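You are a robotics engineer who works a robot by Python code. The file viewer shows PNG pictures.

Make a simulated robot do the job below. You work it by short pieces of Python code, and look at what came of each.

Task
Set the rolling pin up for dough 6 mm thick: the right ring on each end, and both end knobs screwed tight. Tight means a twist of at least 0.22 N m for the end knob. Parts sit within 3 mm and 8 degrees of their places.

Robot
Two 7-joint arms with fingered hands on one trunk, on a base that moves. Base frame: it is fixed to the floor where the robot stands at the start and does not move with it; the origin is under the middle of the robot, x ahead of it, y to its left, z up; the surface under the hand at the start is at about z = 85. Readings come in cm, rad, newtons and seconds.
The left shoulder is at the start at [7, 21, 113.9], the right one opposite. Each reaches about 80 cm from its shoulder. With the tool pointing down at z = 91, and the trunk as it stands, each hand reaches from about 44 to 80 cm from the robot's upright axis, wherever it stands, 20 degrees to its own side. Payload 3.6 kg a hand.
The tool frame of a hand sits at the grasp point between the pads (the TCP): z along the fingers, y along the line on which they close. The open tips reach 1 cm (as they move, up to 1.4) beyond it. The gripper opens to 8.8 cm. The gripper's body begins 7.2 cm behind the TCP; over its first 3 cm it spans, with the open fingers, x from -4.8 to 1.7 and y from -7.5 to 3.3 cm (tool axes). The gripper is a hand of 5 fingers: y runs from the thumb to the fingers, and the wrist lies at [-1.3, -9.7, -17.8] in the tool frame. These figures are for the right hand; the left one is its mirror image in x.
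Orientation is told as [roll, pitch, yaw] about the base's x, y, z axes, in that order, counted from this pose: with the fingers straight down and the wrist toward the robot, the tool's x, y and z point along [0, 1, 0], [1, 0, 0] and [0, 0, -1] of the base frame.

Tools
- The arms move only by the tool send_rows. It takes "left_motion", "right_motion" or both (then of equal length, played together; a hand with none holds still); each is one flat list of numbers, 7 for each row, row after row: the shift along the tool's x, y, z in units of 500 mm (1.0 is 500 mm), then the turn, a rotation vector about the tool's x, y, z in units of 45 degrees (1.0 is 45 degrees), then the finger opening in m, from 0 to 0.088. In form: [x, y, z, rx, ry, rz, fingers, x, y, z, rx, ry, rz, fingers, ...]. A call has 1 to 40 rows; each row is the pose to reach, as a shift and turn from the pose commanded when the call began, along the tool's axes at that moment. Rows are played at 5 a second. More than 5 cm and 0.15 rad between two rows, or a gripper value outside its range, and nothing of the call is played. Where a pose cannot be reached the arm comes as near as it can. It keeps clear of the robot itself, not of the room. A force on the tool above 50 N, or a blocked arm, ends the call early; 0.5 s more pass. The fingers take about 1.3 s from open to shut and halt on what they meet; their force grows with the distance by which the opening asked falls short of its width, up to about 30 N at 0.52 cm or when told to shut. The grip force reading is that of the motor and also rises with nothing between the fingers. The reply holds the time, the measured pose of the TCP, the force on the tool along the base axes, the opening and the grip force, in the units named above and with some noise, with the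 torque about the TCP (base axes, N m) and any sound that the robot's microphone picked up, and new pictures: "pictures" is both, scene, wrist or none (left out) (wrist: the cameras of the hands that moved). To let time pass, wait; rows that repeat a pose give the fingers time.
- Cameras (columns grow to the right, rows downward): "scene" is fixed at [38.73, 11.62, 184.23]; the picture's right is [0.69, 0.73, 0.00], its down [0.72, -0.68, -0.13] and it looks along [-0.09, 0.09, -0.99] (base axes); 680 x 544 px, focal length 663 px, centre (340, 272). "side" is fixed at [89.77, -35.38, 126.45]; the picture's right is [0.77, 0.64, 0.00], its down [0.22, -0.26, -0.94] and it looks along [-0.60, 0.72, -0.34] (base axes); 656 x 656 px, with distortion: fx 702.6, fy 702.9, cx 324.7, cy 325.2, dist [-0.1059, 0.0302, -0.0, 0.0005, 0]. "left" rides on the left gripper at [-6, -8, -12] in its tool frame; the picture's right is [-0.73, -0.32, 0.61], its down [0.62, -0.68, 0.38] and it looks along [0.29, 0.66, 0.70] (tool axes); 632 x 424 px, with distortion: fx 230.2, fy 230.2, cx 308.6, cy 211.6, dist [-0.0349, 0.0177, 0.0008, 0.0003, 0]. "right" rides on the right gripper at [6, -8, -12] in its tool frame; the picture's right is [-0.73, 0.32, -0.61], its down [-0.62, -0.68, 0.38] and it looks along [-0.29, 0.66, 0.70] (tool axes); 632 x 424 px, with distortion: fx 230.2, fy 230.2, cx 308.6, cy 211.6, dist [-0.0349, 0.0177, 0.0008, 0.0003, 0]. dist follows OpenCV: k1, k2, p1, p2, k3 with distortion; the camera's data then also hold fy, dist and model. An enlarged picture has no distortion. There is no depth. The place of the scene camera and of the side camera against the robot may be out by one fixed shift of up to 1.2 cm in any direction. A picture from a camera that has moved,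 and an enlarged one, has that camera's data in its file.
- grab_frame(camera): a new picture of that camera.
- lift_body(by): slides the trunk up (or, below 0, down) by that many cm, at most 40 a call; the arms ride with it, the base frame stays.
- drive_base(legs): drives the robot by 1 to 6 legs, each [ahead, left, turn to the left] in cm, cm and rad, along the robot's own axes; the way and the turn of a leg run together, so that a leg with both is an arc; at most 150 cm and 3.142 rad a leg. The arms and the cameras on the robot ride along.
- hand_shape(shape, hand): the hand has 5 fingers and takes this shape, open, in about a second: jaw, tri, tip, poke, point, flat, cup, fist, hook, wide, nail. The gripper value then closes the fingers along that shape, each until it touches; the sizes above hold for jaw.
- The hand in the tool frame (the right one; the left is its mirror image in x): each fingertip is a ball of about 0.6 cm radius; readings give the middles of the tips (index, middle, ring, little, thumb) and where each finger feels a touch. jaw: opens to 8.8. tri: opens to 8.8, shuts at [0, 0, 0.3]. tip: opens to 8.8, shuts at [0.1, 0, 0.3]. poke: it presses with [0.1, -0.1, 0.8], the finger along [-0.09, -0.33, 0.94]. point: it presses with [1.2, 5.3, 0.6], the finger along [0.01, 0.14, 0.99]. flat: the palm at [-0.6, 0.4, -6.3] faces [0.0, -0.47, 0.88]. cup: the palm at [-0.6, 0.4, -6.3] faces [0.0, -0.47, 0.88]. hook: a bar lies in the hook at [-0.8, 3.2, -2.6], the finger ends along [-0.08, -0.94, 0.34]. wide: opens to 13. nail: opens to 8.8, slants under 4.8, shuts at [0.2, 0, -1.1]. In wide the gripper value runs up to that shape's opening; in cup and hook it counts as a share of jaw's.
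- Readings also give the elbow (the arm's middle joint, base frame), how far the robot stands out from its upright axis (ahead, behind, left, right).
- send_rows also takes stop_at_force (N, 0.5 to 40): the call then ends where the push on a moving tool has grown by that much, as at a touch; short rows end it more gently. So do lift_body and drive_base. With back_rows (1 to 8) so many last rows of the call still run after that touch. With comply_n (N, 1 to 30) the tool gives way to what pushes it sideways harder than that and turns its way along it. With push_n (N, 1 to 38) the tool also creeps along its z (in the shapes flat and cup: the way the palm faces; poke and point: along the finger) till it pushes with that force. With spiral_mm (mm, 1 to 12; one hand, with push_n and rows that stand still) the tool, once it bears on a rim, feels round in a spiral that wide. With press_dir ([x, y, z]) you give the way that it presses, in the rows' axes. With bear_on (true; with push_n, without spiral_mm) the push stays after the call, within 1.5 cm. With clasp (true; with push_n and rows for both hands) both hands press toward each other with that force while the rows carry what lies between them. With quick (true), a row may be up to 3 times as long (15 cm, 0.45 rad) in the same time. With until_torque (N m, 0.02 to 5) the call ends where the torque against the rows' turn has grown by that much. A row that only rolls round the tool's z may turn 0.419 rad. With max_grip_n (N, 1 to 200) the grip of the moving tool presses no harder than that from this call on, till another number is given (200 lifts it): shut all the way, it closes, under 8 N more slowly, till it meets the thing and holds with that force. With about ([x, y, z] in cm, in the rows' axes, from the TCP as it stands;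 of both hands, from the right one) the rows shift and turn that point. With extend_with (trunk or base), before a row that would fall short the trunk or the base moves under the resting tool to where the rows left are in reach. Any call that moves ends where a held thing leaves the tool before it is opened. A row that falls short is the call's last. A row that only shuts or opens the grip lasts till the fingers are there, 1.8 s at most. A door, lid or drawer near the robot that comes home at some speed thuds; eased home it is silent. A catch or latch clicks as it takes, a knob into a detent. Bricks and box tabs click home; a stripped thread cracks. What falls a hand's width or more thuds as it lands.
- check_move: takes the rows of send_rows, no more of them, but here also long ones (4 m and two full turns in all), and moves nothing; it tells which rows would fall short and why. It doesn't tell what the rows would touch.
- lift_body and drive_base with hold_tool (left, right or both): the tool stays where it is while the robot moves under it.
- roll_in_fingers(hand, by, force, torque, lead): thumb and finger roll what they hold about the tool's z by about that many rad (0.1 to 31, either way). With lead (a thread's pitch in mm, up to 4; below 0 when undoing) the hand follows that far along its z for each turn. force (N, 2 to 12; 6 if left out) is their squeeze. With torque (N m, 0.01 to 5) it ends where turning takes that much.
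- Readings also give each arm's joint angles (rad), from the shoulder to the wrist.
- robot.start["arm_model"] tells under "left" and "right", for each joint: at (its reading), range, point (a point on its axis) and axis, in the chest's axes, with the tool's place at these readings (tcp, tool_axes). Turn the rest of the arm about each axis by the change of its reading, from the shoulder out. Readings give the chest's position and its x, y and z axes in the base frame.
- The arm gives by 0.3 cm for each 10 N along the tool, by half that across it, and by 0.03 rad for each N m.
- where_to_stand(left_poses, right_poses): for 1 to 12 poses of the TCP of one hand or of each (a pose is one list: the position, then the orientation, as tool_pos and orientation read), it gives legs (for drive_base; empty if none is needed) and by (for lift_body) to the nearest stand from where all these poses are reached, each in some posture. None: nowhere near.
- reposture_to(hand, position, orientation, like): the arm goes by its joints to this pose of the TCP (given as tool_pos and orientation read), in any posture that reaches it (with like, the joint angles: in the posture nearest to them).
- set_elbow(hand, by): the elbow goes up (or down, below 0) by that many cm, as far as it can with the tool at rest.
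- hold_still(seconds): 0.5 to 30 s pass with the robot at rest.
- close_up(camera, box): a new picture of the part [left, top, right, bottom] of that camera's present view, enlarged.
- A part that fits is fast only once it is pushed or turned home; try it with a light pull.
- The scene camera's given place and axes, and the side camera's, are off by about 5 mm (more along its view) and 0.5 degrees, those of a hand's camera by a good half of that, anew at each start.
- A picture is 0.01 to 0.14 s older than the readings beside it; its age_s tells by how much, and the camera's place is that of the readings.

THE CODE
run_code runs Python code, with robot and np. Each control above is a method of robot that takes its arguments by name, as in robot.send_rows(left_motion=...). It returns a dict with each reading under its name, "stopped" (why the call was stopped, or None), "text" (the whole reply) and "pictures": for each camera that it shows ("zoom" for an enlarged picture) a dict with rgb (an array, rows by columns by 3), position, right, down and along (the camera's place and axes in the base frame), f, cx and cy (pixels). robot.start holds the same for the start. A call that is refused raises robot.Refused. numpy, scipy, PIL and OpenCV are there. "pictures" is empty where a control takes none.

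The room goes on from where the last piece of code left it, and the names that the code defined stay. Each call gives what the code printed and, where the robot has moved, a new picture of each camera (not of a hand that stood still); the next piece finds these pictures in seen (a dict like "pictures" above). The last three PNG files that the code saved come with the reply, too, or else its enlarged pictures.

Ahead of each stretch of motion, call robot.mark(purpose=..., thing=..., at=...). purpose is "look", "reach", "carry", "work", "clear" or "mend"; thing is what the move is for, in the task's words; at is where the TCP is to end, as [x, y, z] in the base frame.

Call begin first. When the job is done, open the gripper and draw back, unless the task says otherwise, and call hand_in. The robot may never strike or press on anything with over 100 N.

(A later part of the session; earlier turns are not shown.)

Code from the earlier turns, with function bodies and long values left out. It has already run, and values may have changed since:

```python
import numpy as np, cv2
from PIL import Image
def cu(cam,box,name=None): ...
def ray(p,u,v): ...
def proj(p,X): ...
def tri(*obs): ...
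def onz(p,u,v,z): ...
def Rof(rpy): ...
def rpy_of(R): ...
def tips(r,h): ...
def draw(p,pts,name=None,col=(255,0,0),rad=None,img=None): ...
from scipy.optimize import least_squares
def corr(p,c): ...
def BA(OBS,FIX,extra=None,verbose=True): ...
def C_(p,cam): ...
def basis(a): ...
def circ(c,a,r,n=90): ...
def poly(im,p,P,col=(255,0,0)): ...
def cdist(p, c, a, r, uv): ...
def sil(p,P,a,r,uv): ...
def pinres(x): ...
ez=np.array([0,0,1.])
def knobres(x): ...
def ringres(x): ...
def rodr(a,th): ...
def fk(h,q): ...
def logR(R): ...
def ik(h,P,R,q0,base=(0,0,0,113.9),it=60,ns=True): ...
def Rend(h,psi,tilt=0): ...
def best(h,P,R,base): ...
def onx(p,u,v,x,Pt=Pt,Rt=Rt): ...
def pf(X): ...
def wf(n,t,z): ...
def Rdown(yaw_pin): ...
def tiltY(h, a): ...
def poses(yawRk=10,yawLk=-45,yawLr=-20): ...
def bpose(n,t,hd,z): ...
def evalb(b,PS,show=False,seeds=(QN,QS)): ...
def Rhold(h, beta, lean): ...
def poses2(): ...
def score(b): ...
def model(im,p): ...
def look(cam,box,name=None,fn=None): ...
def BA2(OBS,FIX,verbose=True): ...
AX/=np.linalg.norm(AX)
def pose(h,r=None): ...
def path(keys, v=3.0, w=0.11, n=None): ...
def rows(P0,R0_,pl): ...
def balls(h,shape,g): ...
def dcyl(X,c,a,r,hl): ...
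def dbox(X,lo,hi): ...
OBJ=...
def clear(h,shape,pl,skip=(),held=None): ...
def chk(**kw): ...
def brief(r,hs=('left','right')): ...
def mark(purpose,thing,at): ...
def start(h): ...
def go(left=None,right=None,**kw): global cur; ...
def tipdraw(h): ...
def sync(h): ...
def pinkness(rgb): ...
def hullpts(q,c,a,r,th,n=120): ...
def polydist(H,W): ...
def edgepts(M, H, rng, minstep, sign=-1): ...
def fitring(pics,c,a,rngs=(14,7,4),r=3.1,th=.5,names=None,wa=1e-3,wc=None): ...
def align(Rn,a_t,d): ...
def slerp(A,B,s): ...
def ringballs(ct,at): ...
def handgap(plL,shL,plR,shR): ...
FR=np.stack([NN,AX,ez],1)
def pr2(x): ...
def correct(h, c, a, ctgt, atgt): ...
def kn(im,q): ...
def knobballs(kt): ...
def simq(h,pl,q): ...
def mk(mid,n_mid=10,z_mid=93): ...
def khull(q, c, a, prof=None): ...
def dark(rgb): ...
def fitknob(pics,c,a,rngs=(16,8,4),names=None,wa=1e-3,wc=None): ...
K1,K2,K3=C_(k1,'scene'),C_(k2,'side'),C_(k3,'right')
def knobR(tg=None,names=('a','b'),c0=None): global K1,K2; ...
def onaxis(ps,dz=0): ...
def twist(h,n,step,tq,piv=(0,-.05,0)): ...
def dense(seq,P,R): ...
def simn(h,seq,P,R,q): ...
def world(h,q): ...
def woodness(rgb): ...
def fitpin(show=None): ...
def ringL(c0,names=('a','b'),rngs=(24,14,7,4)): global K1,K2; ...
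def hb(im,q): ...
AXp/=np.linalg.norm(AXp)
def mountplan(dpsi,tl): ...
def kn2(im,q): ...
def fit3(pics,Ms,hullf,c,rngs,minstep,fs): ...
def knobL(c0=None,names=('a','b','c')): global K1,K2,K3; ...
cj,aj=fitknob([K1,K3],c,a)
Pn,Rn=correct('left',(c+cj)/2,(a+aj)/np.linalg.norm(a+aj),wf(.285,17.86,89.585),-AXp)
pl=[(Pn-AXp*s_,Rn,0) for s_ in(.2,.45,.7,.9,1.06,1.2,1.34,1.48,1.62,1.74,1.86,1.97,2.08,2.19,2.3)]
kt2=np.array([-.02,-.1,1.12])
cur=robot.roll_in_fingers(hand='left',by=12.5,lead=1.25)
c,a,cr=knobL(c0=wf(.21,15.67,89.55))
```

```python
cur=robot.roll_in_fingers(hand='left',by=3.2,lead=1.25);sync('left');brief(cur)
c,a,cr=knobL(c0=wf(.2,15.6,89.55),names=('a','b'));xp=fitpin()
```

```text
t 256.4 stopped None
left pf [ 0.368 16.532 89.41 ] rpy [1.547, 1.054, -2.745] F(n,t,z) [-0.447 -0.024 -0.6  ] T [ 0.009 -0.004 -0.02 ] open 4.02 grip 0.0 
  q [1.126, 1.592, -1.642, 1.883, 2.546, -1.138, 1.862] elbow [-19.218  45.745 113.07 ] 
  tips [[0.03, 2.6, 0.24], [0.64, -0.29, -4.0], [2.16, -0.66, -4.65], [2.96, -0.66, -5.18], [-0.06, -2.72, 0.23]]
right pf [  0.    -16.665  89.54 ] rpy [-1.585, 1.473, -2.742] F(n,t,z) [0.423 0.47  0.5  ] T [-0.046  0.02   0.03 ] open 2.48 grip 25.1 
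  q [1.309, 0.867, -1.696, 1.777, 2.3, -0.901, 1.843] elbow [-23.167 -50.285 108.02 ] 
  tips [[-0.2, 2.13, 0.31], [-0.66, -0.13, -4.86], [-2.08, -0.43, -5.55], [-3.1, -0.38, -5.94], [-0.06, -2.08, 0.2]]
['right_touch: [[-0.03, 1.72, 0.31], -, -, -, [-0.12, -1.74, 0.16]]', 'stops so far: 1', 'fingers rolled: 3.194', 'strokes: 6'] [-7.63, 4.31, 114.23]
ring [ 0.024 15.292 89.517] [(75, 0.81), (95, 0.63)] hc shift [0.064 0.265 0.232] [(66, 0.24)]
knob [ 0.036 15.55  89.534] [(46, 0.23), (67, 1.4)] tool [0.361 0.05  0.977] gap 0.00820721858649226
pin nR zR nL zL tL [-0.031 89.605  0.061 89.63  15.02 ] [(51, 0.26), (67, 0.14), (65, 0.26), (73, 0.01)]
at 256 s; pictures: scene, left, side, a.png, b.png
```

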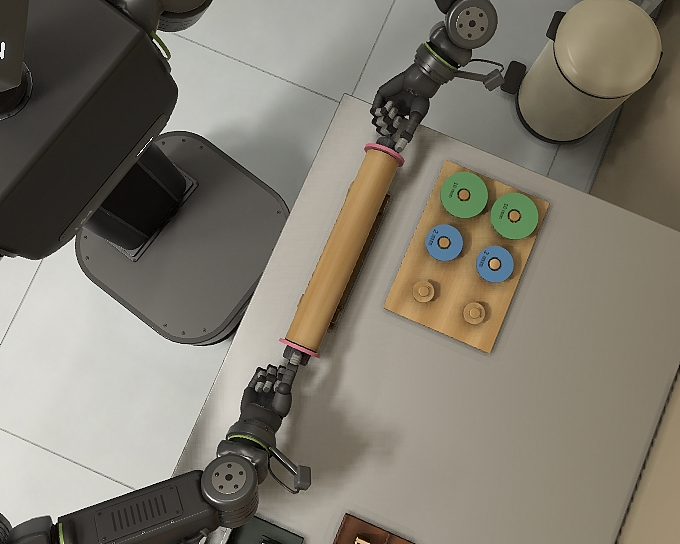

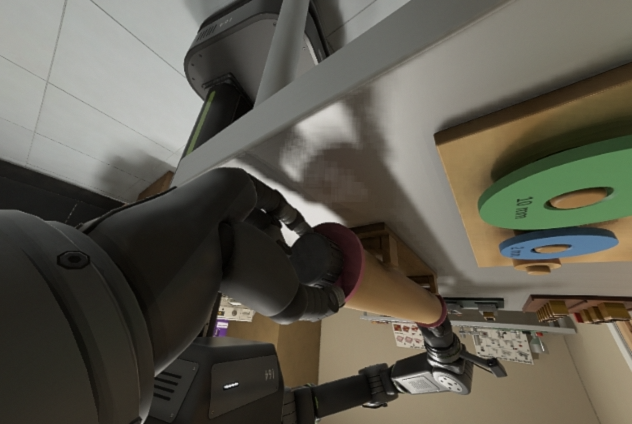

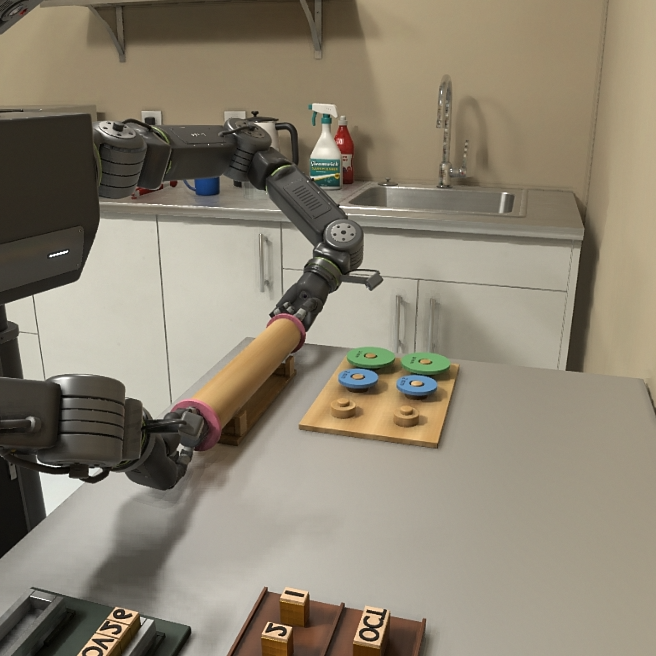

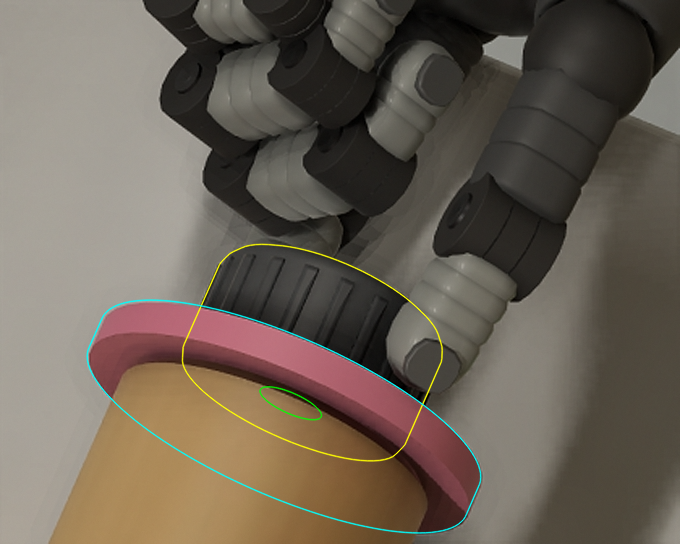

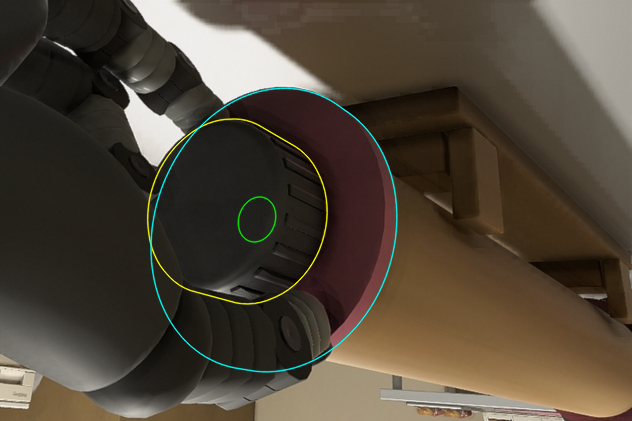

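```python
print(cur['text'])
P0,R0l=pose('left')
Pn=wf(.05,15.55,89.58)-R0l@np.array([.03,-.05,1.22])
tw=[(Pn,R0l@rodr(ez,x),0) for x in(.2,.4,.6,.76)]
print(clear('left','tip',[(P,R,3.6) for P,R,g in tw],skip=('pin','stud','ringL')),chk(left_motion=rows(P0,R0l,[(Pn,R0l,4)]+tw)).split('\n')[0])
mark('work','end knob',Pn)
go(left=[(Pn,R0l,4.4),(Pn,R0l,4.4),(Pn,R0l,0)],max_grip_n=25);brief(cur,['right'])
```

```text
time_s: 256.4
left_tool_pos: [21.99, 37.73, 89.41]
left_orientation: [1.547, 1.054, -2.745]
left_contact_force: [-0.4, -0.2, -0.6]
left_mean force: [0.14, 0.13, -0.75]
left_wrist_torque: [0.01, 0.0, -0.02]
left_opening: 4.02
left_grip_force: 0.0
left_shape: tip
left_fingertips: [[0.03, 2.6, 0.24], [0.64, -0.29, -4.0], [2.16, -0.66, -4.65], [2.96, -0.66, -5.18], [-0.06, -2.72, 0.23]]
left_joint angles: [1.126, 1.592, -1.642, 1.883, 2.546, -1.138, 1.862]
left_elbow: [-7.62, 56.71, 113.07]
right_tool_pos: [34.89, 7.14, 89.54]
right_orientation: [-1.585, 1.473, -2.742]
right_contact_force: [0.2, 0.6, 0.5]
right_mean force: [0.58, 0.25, -0.06]
right_wrist_torque: [-0.05, 0.0, 0.03]
right_opening: 2.48
right_grip_force: 25.1
right_shape: tip
right_fingertips: [[-0.2, 2.13, 0.31], [-0.66, -0.13, -4.86], [-2.08, -0.43, -5.55], [-3.1, -0.38, -5.94], [-0.06, -2.08, 0.2]]
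right_touch: [[-0.03, 1.72, 0.31], -, -, -, [-0.12, -1.74, 0.16]]
right_joint angles: [1.309, 0.867, -1.696, 1.777, 2.3, -0.901, 1.843]
right_elbow: [27.05, -32.93, 108.02]
trunk travel left (down, up): [-67.7, 26.3]
robot x, y, heading: [-7.51, 4.17, 0.17]
stands out: [54.7, 26.7, 57.7, 49.4]
chest position: [-7.63, 4.31, 114.23]
chest axes: [[0.9864, 0.1646, -0.0024], [-0.1646, 0.9864, -0.0009], [0.0022, 0.0012, 1.0]]
stops so far: 1
fingers rolled: 3.194
strokes: 6
{'table': (0.58, 0, 7)} every row is in reach
left err [ 0.003 -0.077  0.134] [ 0.001  0.001 -0.001]
t 258.6 stopped None
left pf [ 0.046 16.694 89.67 ] rpy [1.546, 1.053, -2.747] F(n,t,z) [-1.264 -0.65   1.7  ] T [0.012 0.104 0.03 ] open 2.68 grip 24.8 
  q [1.126, 1.602, -1.641, 1.89, 2.546, -1.141, 1.862] elbow [-19.603  45.836 113.12 ] 
  tips [[-0.12, 2.21, 0.3], [0.8, -0.23, -4.62], [2.1, -0.55, -5.2], [3.13, -0.55, -5.69], [-0.05, -2.02, 0.24]]
['left_touch: [[-0.26, 1.9, 0.29], -, -, -, [0.0, -1.68, 0.24]]', 'right_touch: [[-0.07, 1.79, 0.34], -, -, -, [-0.2, -1.76, 0.17]]', "left joints allow a turn about the tool's z of: [1.571, -0.349]", 'stops so far: 1'] [-7.67, 4.29, 114.23]
t 258.6 stopped None
right pf [  0.004 -16.656  89.58 ] rpy [-1.583, 1.474, -2.741] F(n,t,z) [ 2.193  0.028 -0.3  ] T [-0.088 -0.027  0.   ] open 2.46 grip 25.0 
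  q [1.311, 0.867, -1.696, 1.777, 2.299, -0.899, 1.843] elbow [-23.167 -50.285 108.02 ] 
  tips [[-0.11, 1.96, 0.32], [-0.66, -0.13, -4.86], [-2.08, -0.43, -5.55], [-3.1, -0.38, -5.94], [-0.16, -2.05, 0.21]]
['left_touch: [[-0.26, 1.9, 0.29], -, -, -, [0.0, -1.68, 0.24]]', 'right_touch: [[-0.07, 1.79, 0.34], -, -, -, [-0.2, -1.76, 0.17]]', "left joints allow a turn about the tool's z of: [1.571, -0.349]", 'stops so far: 1'] [-7.67, 4.29, 114.23]
at 259 s; pictures: scene, left, side
```

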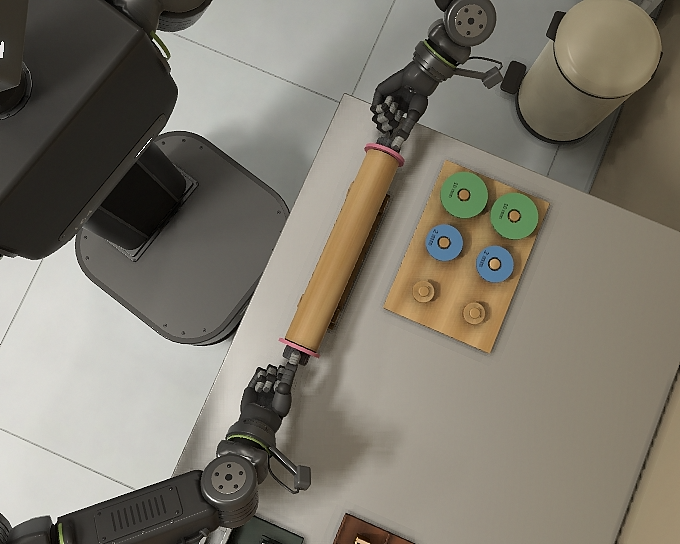

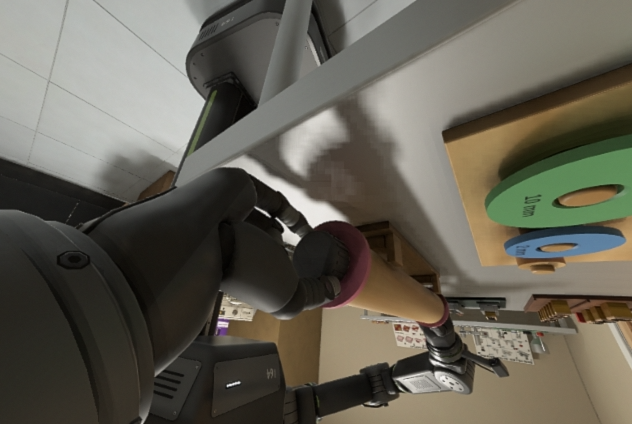

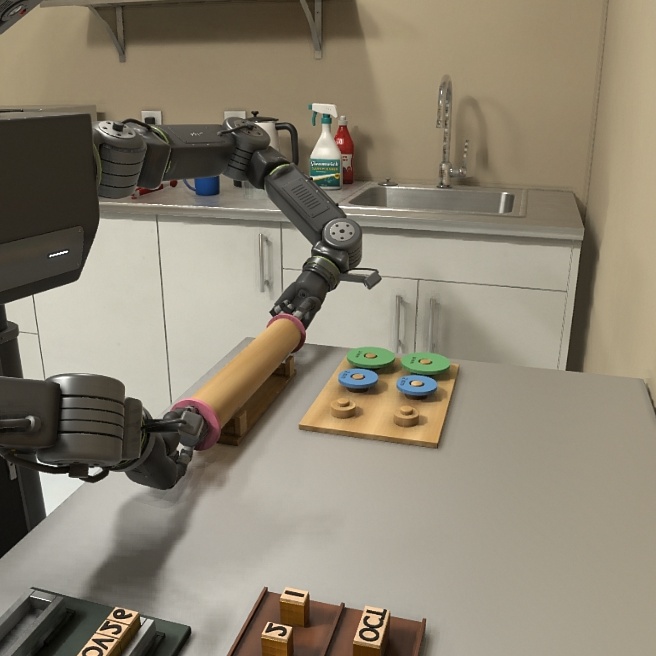

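```python
twist('left',38,.02,.25,piv=(0,.05,0))
```

```text
left err [ 0.014 -0.087  0.109] [0.002 0.069 0.001]
t 270.1 stopped stopped in row 37 (left hand): the torque grew by the amount asked; the commanded pose is now the measured one
left pf [ 0.02  16.683 89.65 ] rpy [-1.489, 1.396, 0.498] F(n,t,z) [-1.316 -0.518 -0.1  ] T [0.01  0.323 0.01 ] open 2.64 grip 24.9 
  q [1.121, 1.773, -1.728, 2.115, 2.519, -0.644, 1.258] elbow [-24.242  46.653 115.27 ] 
  tips [[-0.13, 2.11, 0.25], [0.67, -0.13, -4.91], [2.22, -0.46, -5.47], [3.08, -0.36, -5.95], [-0.08, -1.9, 0.13]]
['left_touch: [[-0.05, 1.93, 0.26], -, -, -, [-0.06, -1.59, 0.14]]', 'right_touch: [[-0.12, 1.84, 0.39], -, -, -, [0.07, -1.74, 0.17]]', "left joints allow a turn about the tool's z of: [0.698, -1.047]", 'stops so far: 1', 'stopped in row 37 (left hand): the torque grew by the amount asked; the commanded pose is now the measured one'] [-7.68, 4.28, 114.23]
turned [-0.002 -0.001  0.691]
t 270.1 stopped stopped in row 37 (left hand): the torque grew by the amount asked; the commanded pose is now the measured one
right pf [  0.003 -16.633  89.55 ] rpy [-1.578, 1.492, -2.735] F(n,t,z) [-0.128  0.71   0.2  ] T [-0.028 -0.315 -0.01 ] open 2.46 grip 24.9 
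  q [1.307, 0.871, -1.695, 1.782, 2.292, -0.887, 1.836] elbow [-23.764 -50.779 108.16 ] 
  tips [[-0.11, 1.96, 0.32], [-0.66, -0.13, -4.86], [-2.08, -0.43, -5.55], [-3.1, -0.38, -5.94], [0.01, -2.04, 0.2]]
['left_touch: [[-0.05, 1.93, 0.26], -, -, -, [-0.06, -1.59, 0.14]]', 'right_touch: [[-0.12, 1.84, 0.39], -, -, -, [0.07, -1.74, 0.17]]', "left joints allow a turn about the tool's z of: [0.698, -1.047]", 'stops so far: 1', 'stopped in row 37 (left hand): the torque grew by the amount asked; the commanded pose is now the measured one'] [-7.68, 4.28, 114.23]
at 270 s; pictures: scene, left, side
```

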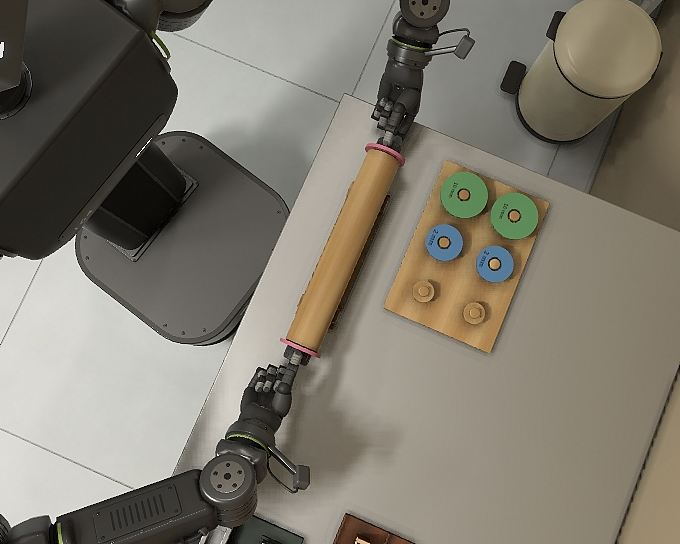

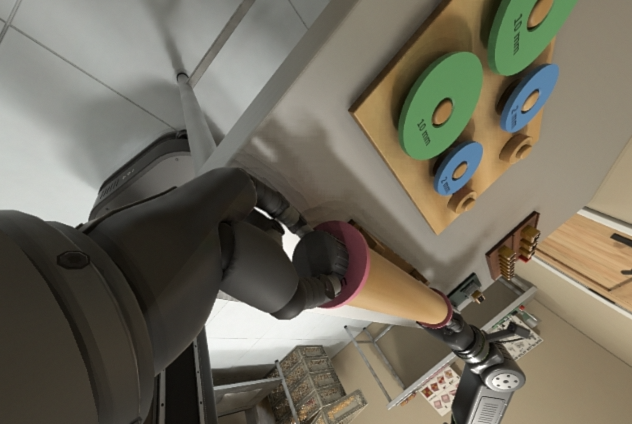

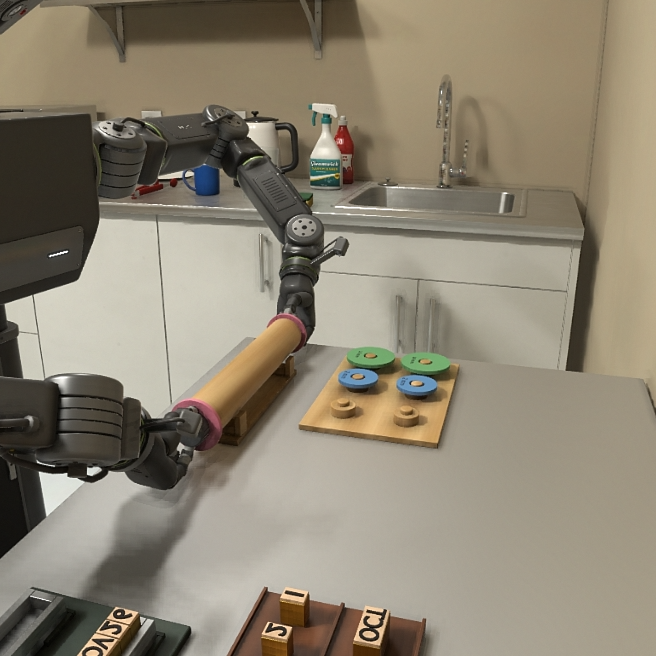

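```python
sync('left');sync('right');pls={}
for h,sg in(('left',1),('right',-1)):
    P0,R0_=pose(h)
    pls[h]=[(P0,R0_,4.8),(P0,R0_,4.8)]+path([(P0,R0_,4.8),(P0+sg*2.2*AX+[0,0,.5],R0_,5.2),(P0+sg*5*AX+[0,0,5],R0_,7),(P0+sg*6*AX+[0,0,11],R0_,8)],n=11)
OBJ['knobL']=lambda X:dcyl(X,wf(.05,16.45,89.58),AX,1.85,.9);OBJ['ringL']=lambda X:dcyl(X,wf(.05,15.29,89.55),AX,3.1,.25)
for h in pls: print(h,clear(h,'tip',pls[h],skip=('pin','stud')))
txt=chk(left_motion=rows(*pose('left'),pls['left']),right_motion=rows(*pose('right'),pls['right']));print(txt.split('\n')[0])
if txt.startswith('every'):
    mark('clear','end knob',pls['right'][-1][0]);go(left=pls['left'],right=pls['right'])
    e1=cu('scene',[265,320,335,376],'a');e2=cu('scene',[352,120,422,176],'b');e3=cu('side',[150,290,330,470],'c')
```

```text
left {'table': (0.77, 1, 14), 'ringL': (0.15, 1, 8), 'knobL': (0.5, 1, 9)}
right {'table': (0.42, 0, 7), 'ringR': (0.16, 0, 5), 'knobR': (0.48, 1, 9)}
every row is in reach
left err [-0.251  0.118  0.09 ] [ 0.001 -0.01  -0.001]
right err [-0.01  -0.091  0.03 ] [ 0.001  0.008 -0.002]
t 274.1 stopped None
left pf [ -0.232  22.801 100.74 ] rpy [-1.49, 1.386, 0.496] F(n,t,z) [ 0.682 -0.187 -0.4  ] T [ 0.005 -0.013  0.02 ] open 7.99 grip 0.0 
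  q [1.171, 2.012, -1.442, 2.096, 2.58, -1.018, 1.388] elbow [-30.927  46.627 118.37 ] 
  tips [[0.02, 4.58, 0.26], [0.67, -0.28, -3.95], [2.14, -0.66, -4.67], [3.13, -0.67, -5.16], [0.03, -4.58, 0.28]]
right pf [ -0.007 -22.725 100.58 ] rpy [-1.585, 1.484, -2.744] F(n,t,z) [-0.75  -0.219  0.1  ] T [-0.001  0.022  0.01 ] open 7.94 grip 0.1 
  q [1.506, 1.026, -1.602, 1.805, 2.416, -1.15, 1.909] elbow [-26.993 -52.788 112.55 ] 
  tips [[-0.01, 4.52, 0.18], [-0.66, -0.3, -4.0], [-2.09, -0.62, -4.62], [-3.08, -0.71, -5.21], [-0.07, -4.52, 0.25]]
["left joints allow a turn about the tool's z of: [2.618, -0.698]", "right joints allow a turn about the tool's z of: [0.524, -3.142]", 'stops so far: 1'] [-7.9, 4.22, 113.95]
at 274 s; pictures: scene, right, left, side, a.png, b.png, c.png
```

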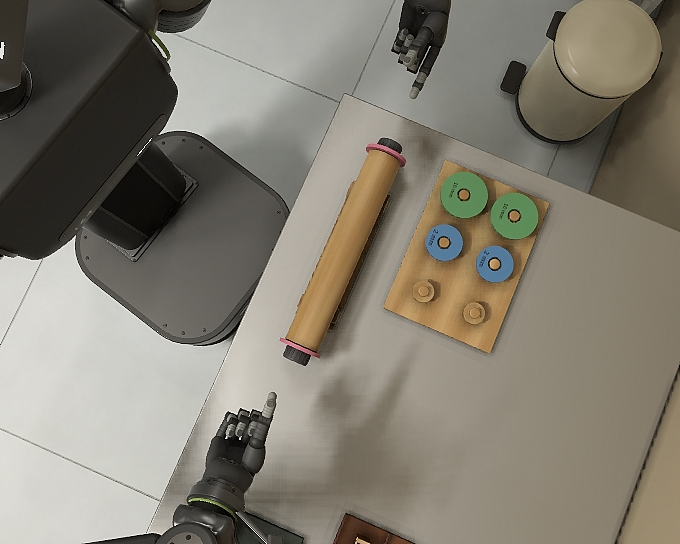

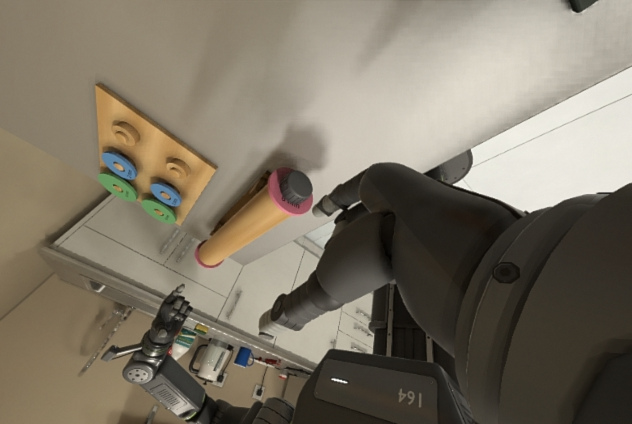

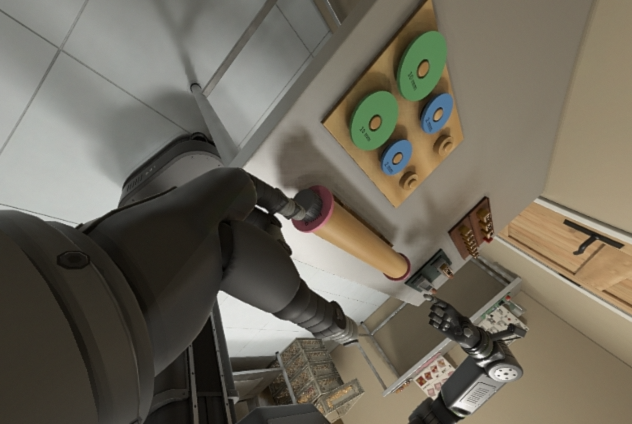

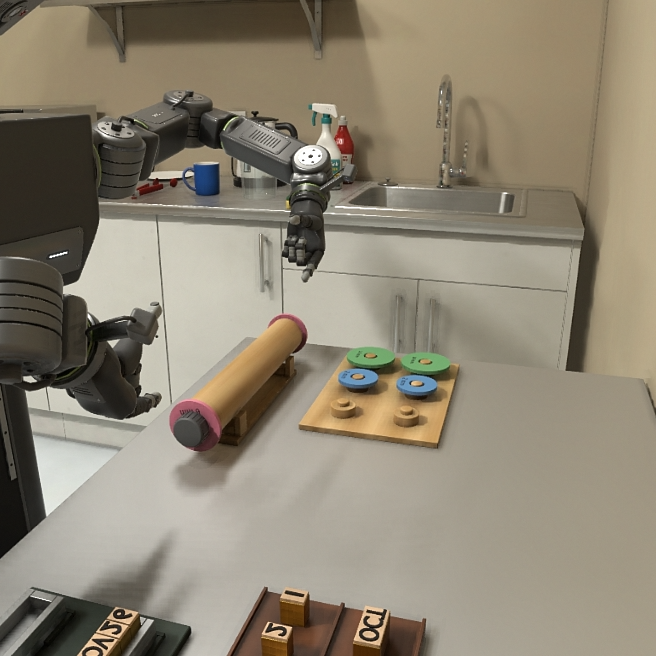

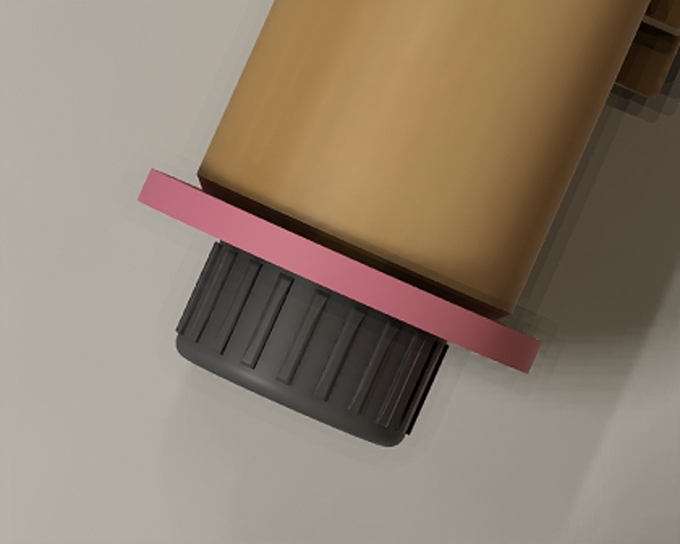

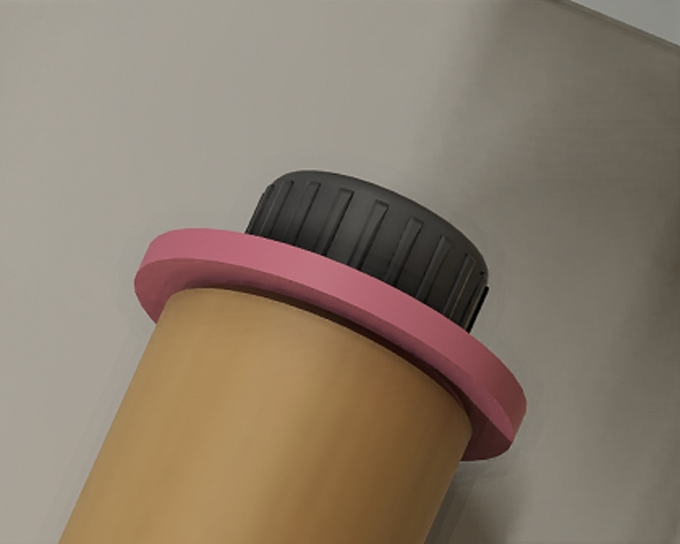

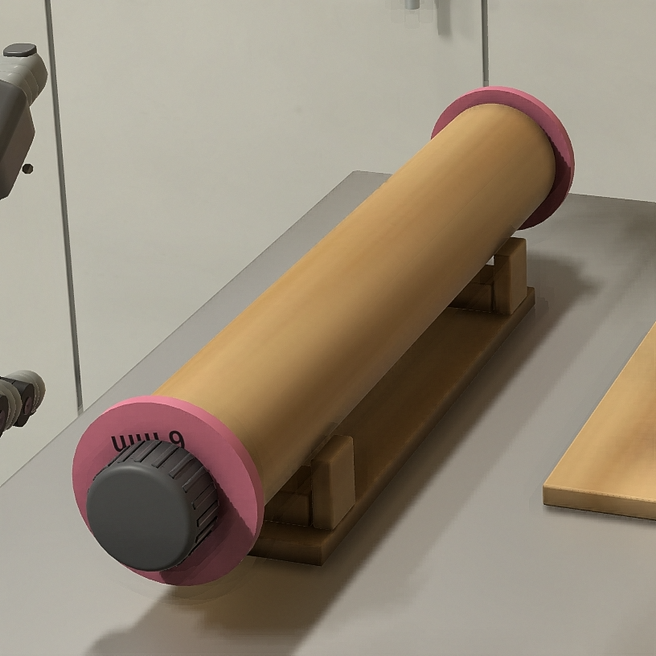

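```python
xp=fitpin()
c,a,cr=knobR(c0=wf(0,-15.42,89.57),names=None)
E2=C_(e2,'scene');E3=C_(cu('side',[255,295,325,365]),'side')
crl,arl=fitring([E2,E3],wf(.05,15.3,89.55),-AX);print('left ring',pf(crl),arl@FR)
for g in(0,.1,.2):
    H=khull(E2,crl+AX*(.25+g)+[0,0,.03],-AX);e=edgepts(dark(E2['rgb']),H,12,.2);print(g,len(e),np.median(polydist(H,e)))
f1_=cu('left',[275,170,355,245],'a');f2_=cu('right',[250,155,330,225],'b')
```

```text
pin nR zR nL zL tL [-0.004 89.571  0.296 89.64  15.055] [(53, 0.23), (66, 0.22), (60, 0.26), (74, 0.01)]
 pts 103 inl 85 med 0.71
 pts 107 inl 97 med 0.65
knob [  0.004 -15.454  89.576] [-0.004  1.    -0.011] tool [ 0.977 10.969  7.257] [-0.001  0.013  1.   ]
 pts 139 inl 114 med 0.52
 pts 130 inl 128 med 0.29
ring [ -0.019 -15.202  89.528] [0.012 1.    0.003] gap 0.0022886577760908855
 pts 69 inl 62 med 0.39
 pts 91 inl 72 med 0.32
left ring [ 0.246 15.275 89.508] [ 0.001 -1.     0.016]
0 72 3.4994679910112847
0.1 78 -2.7500000000000266
0.2 83 -7.74992844021791
at 274 s; pictures: a.png, b.png
```

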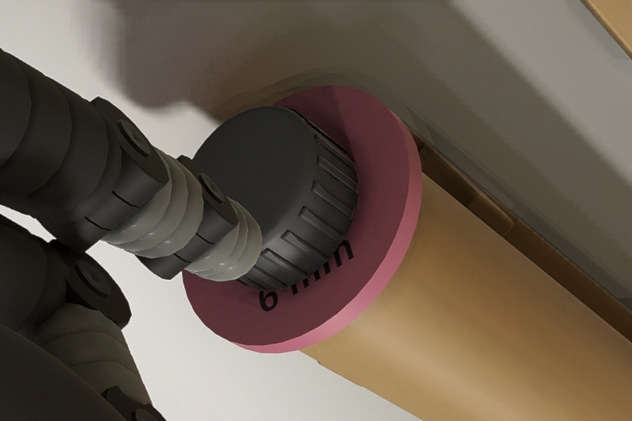

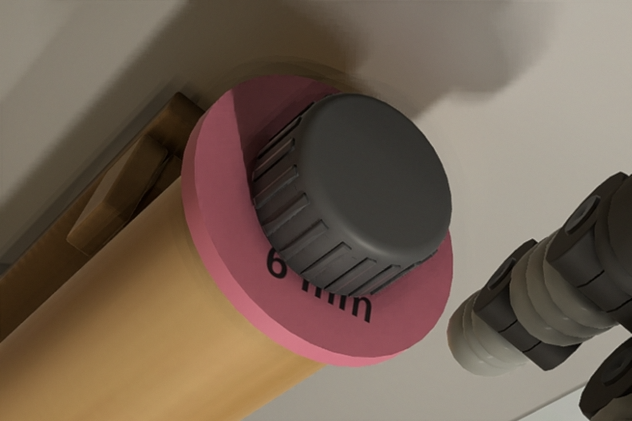

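Request:
hand_in()

```text
Handed in.
```

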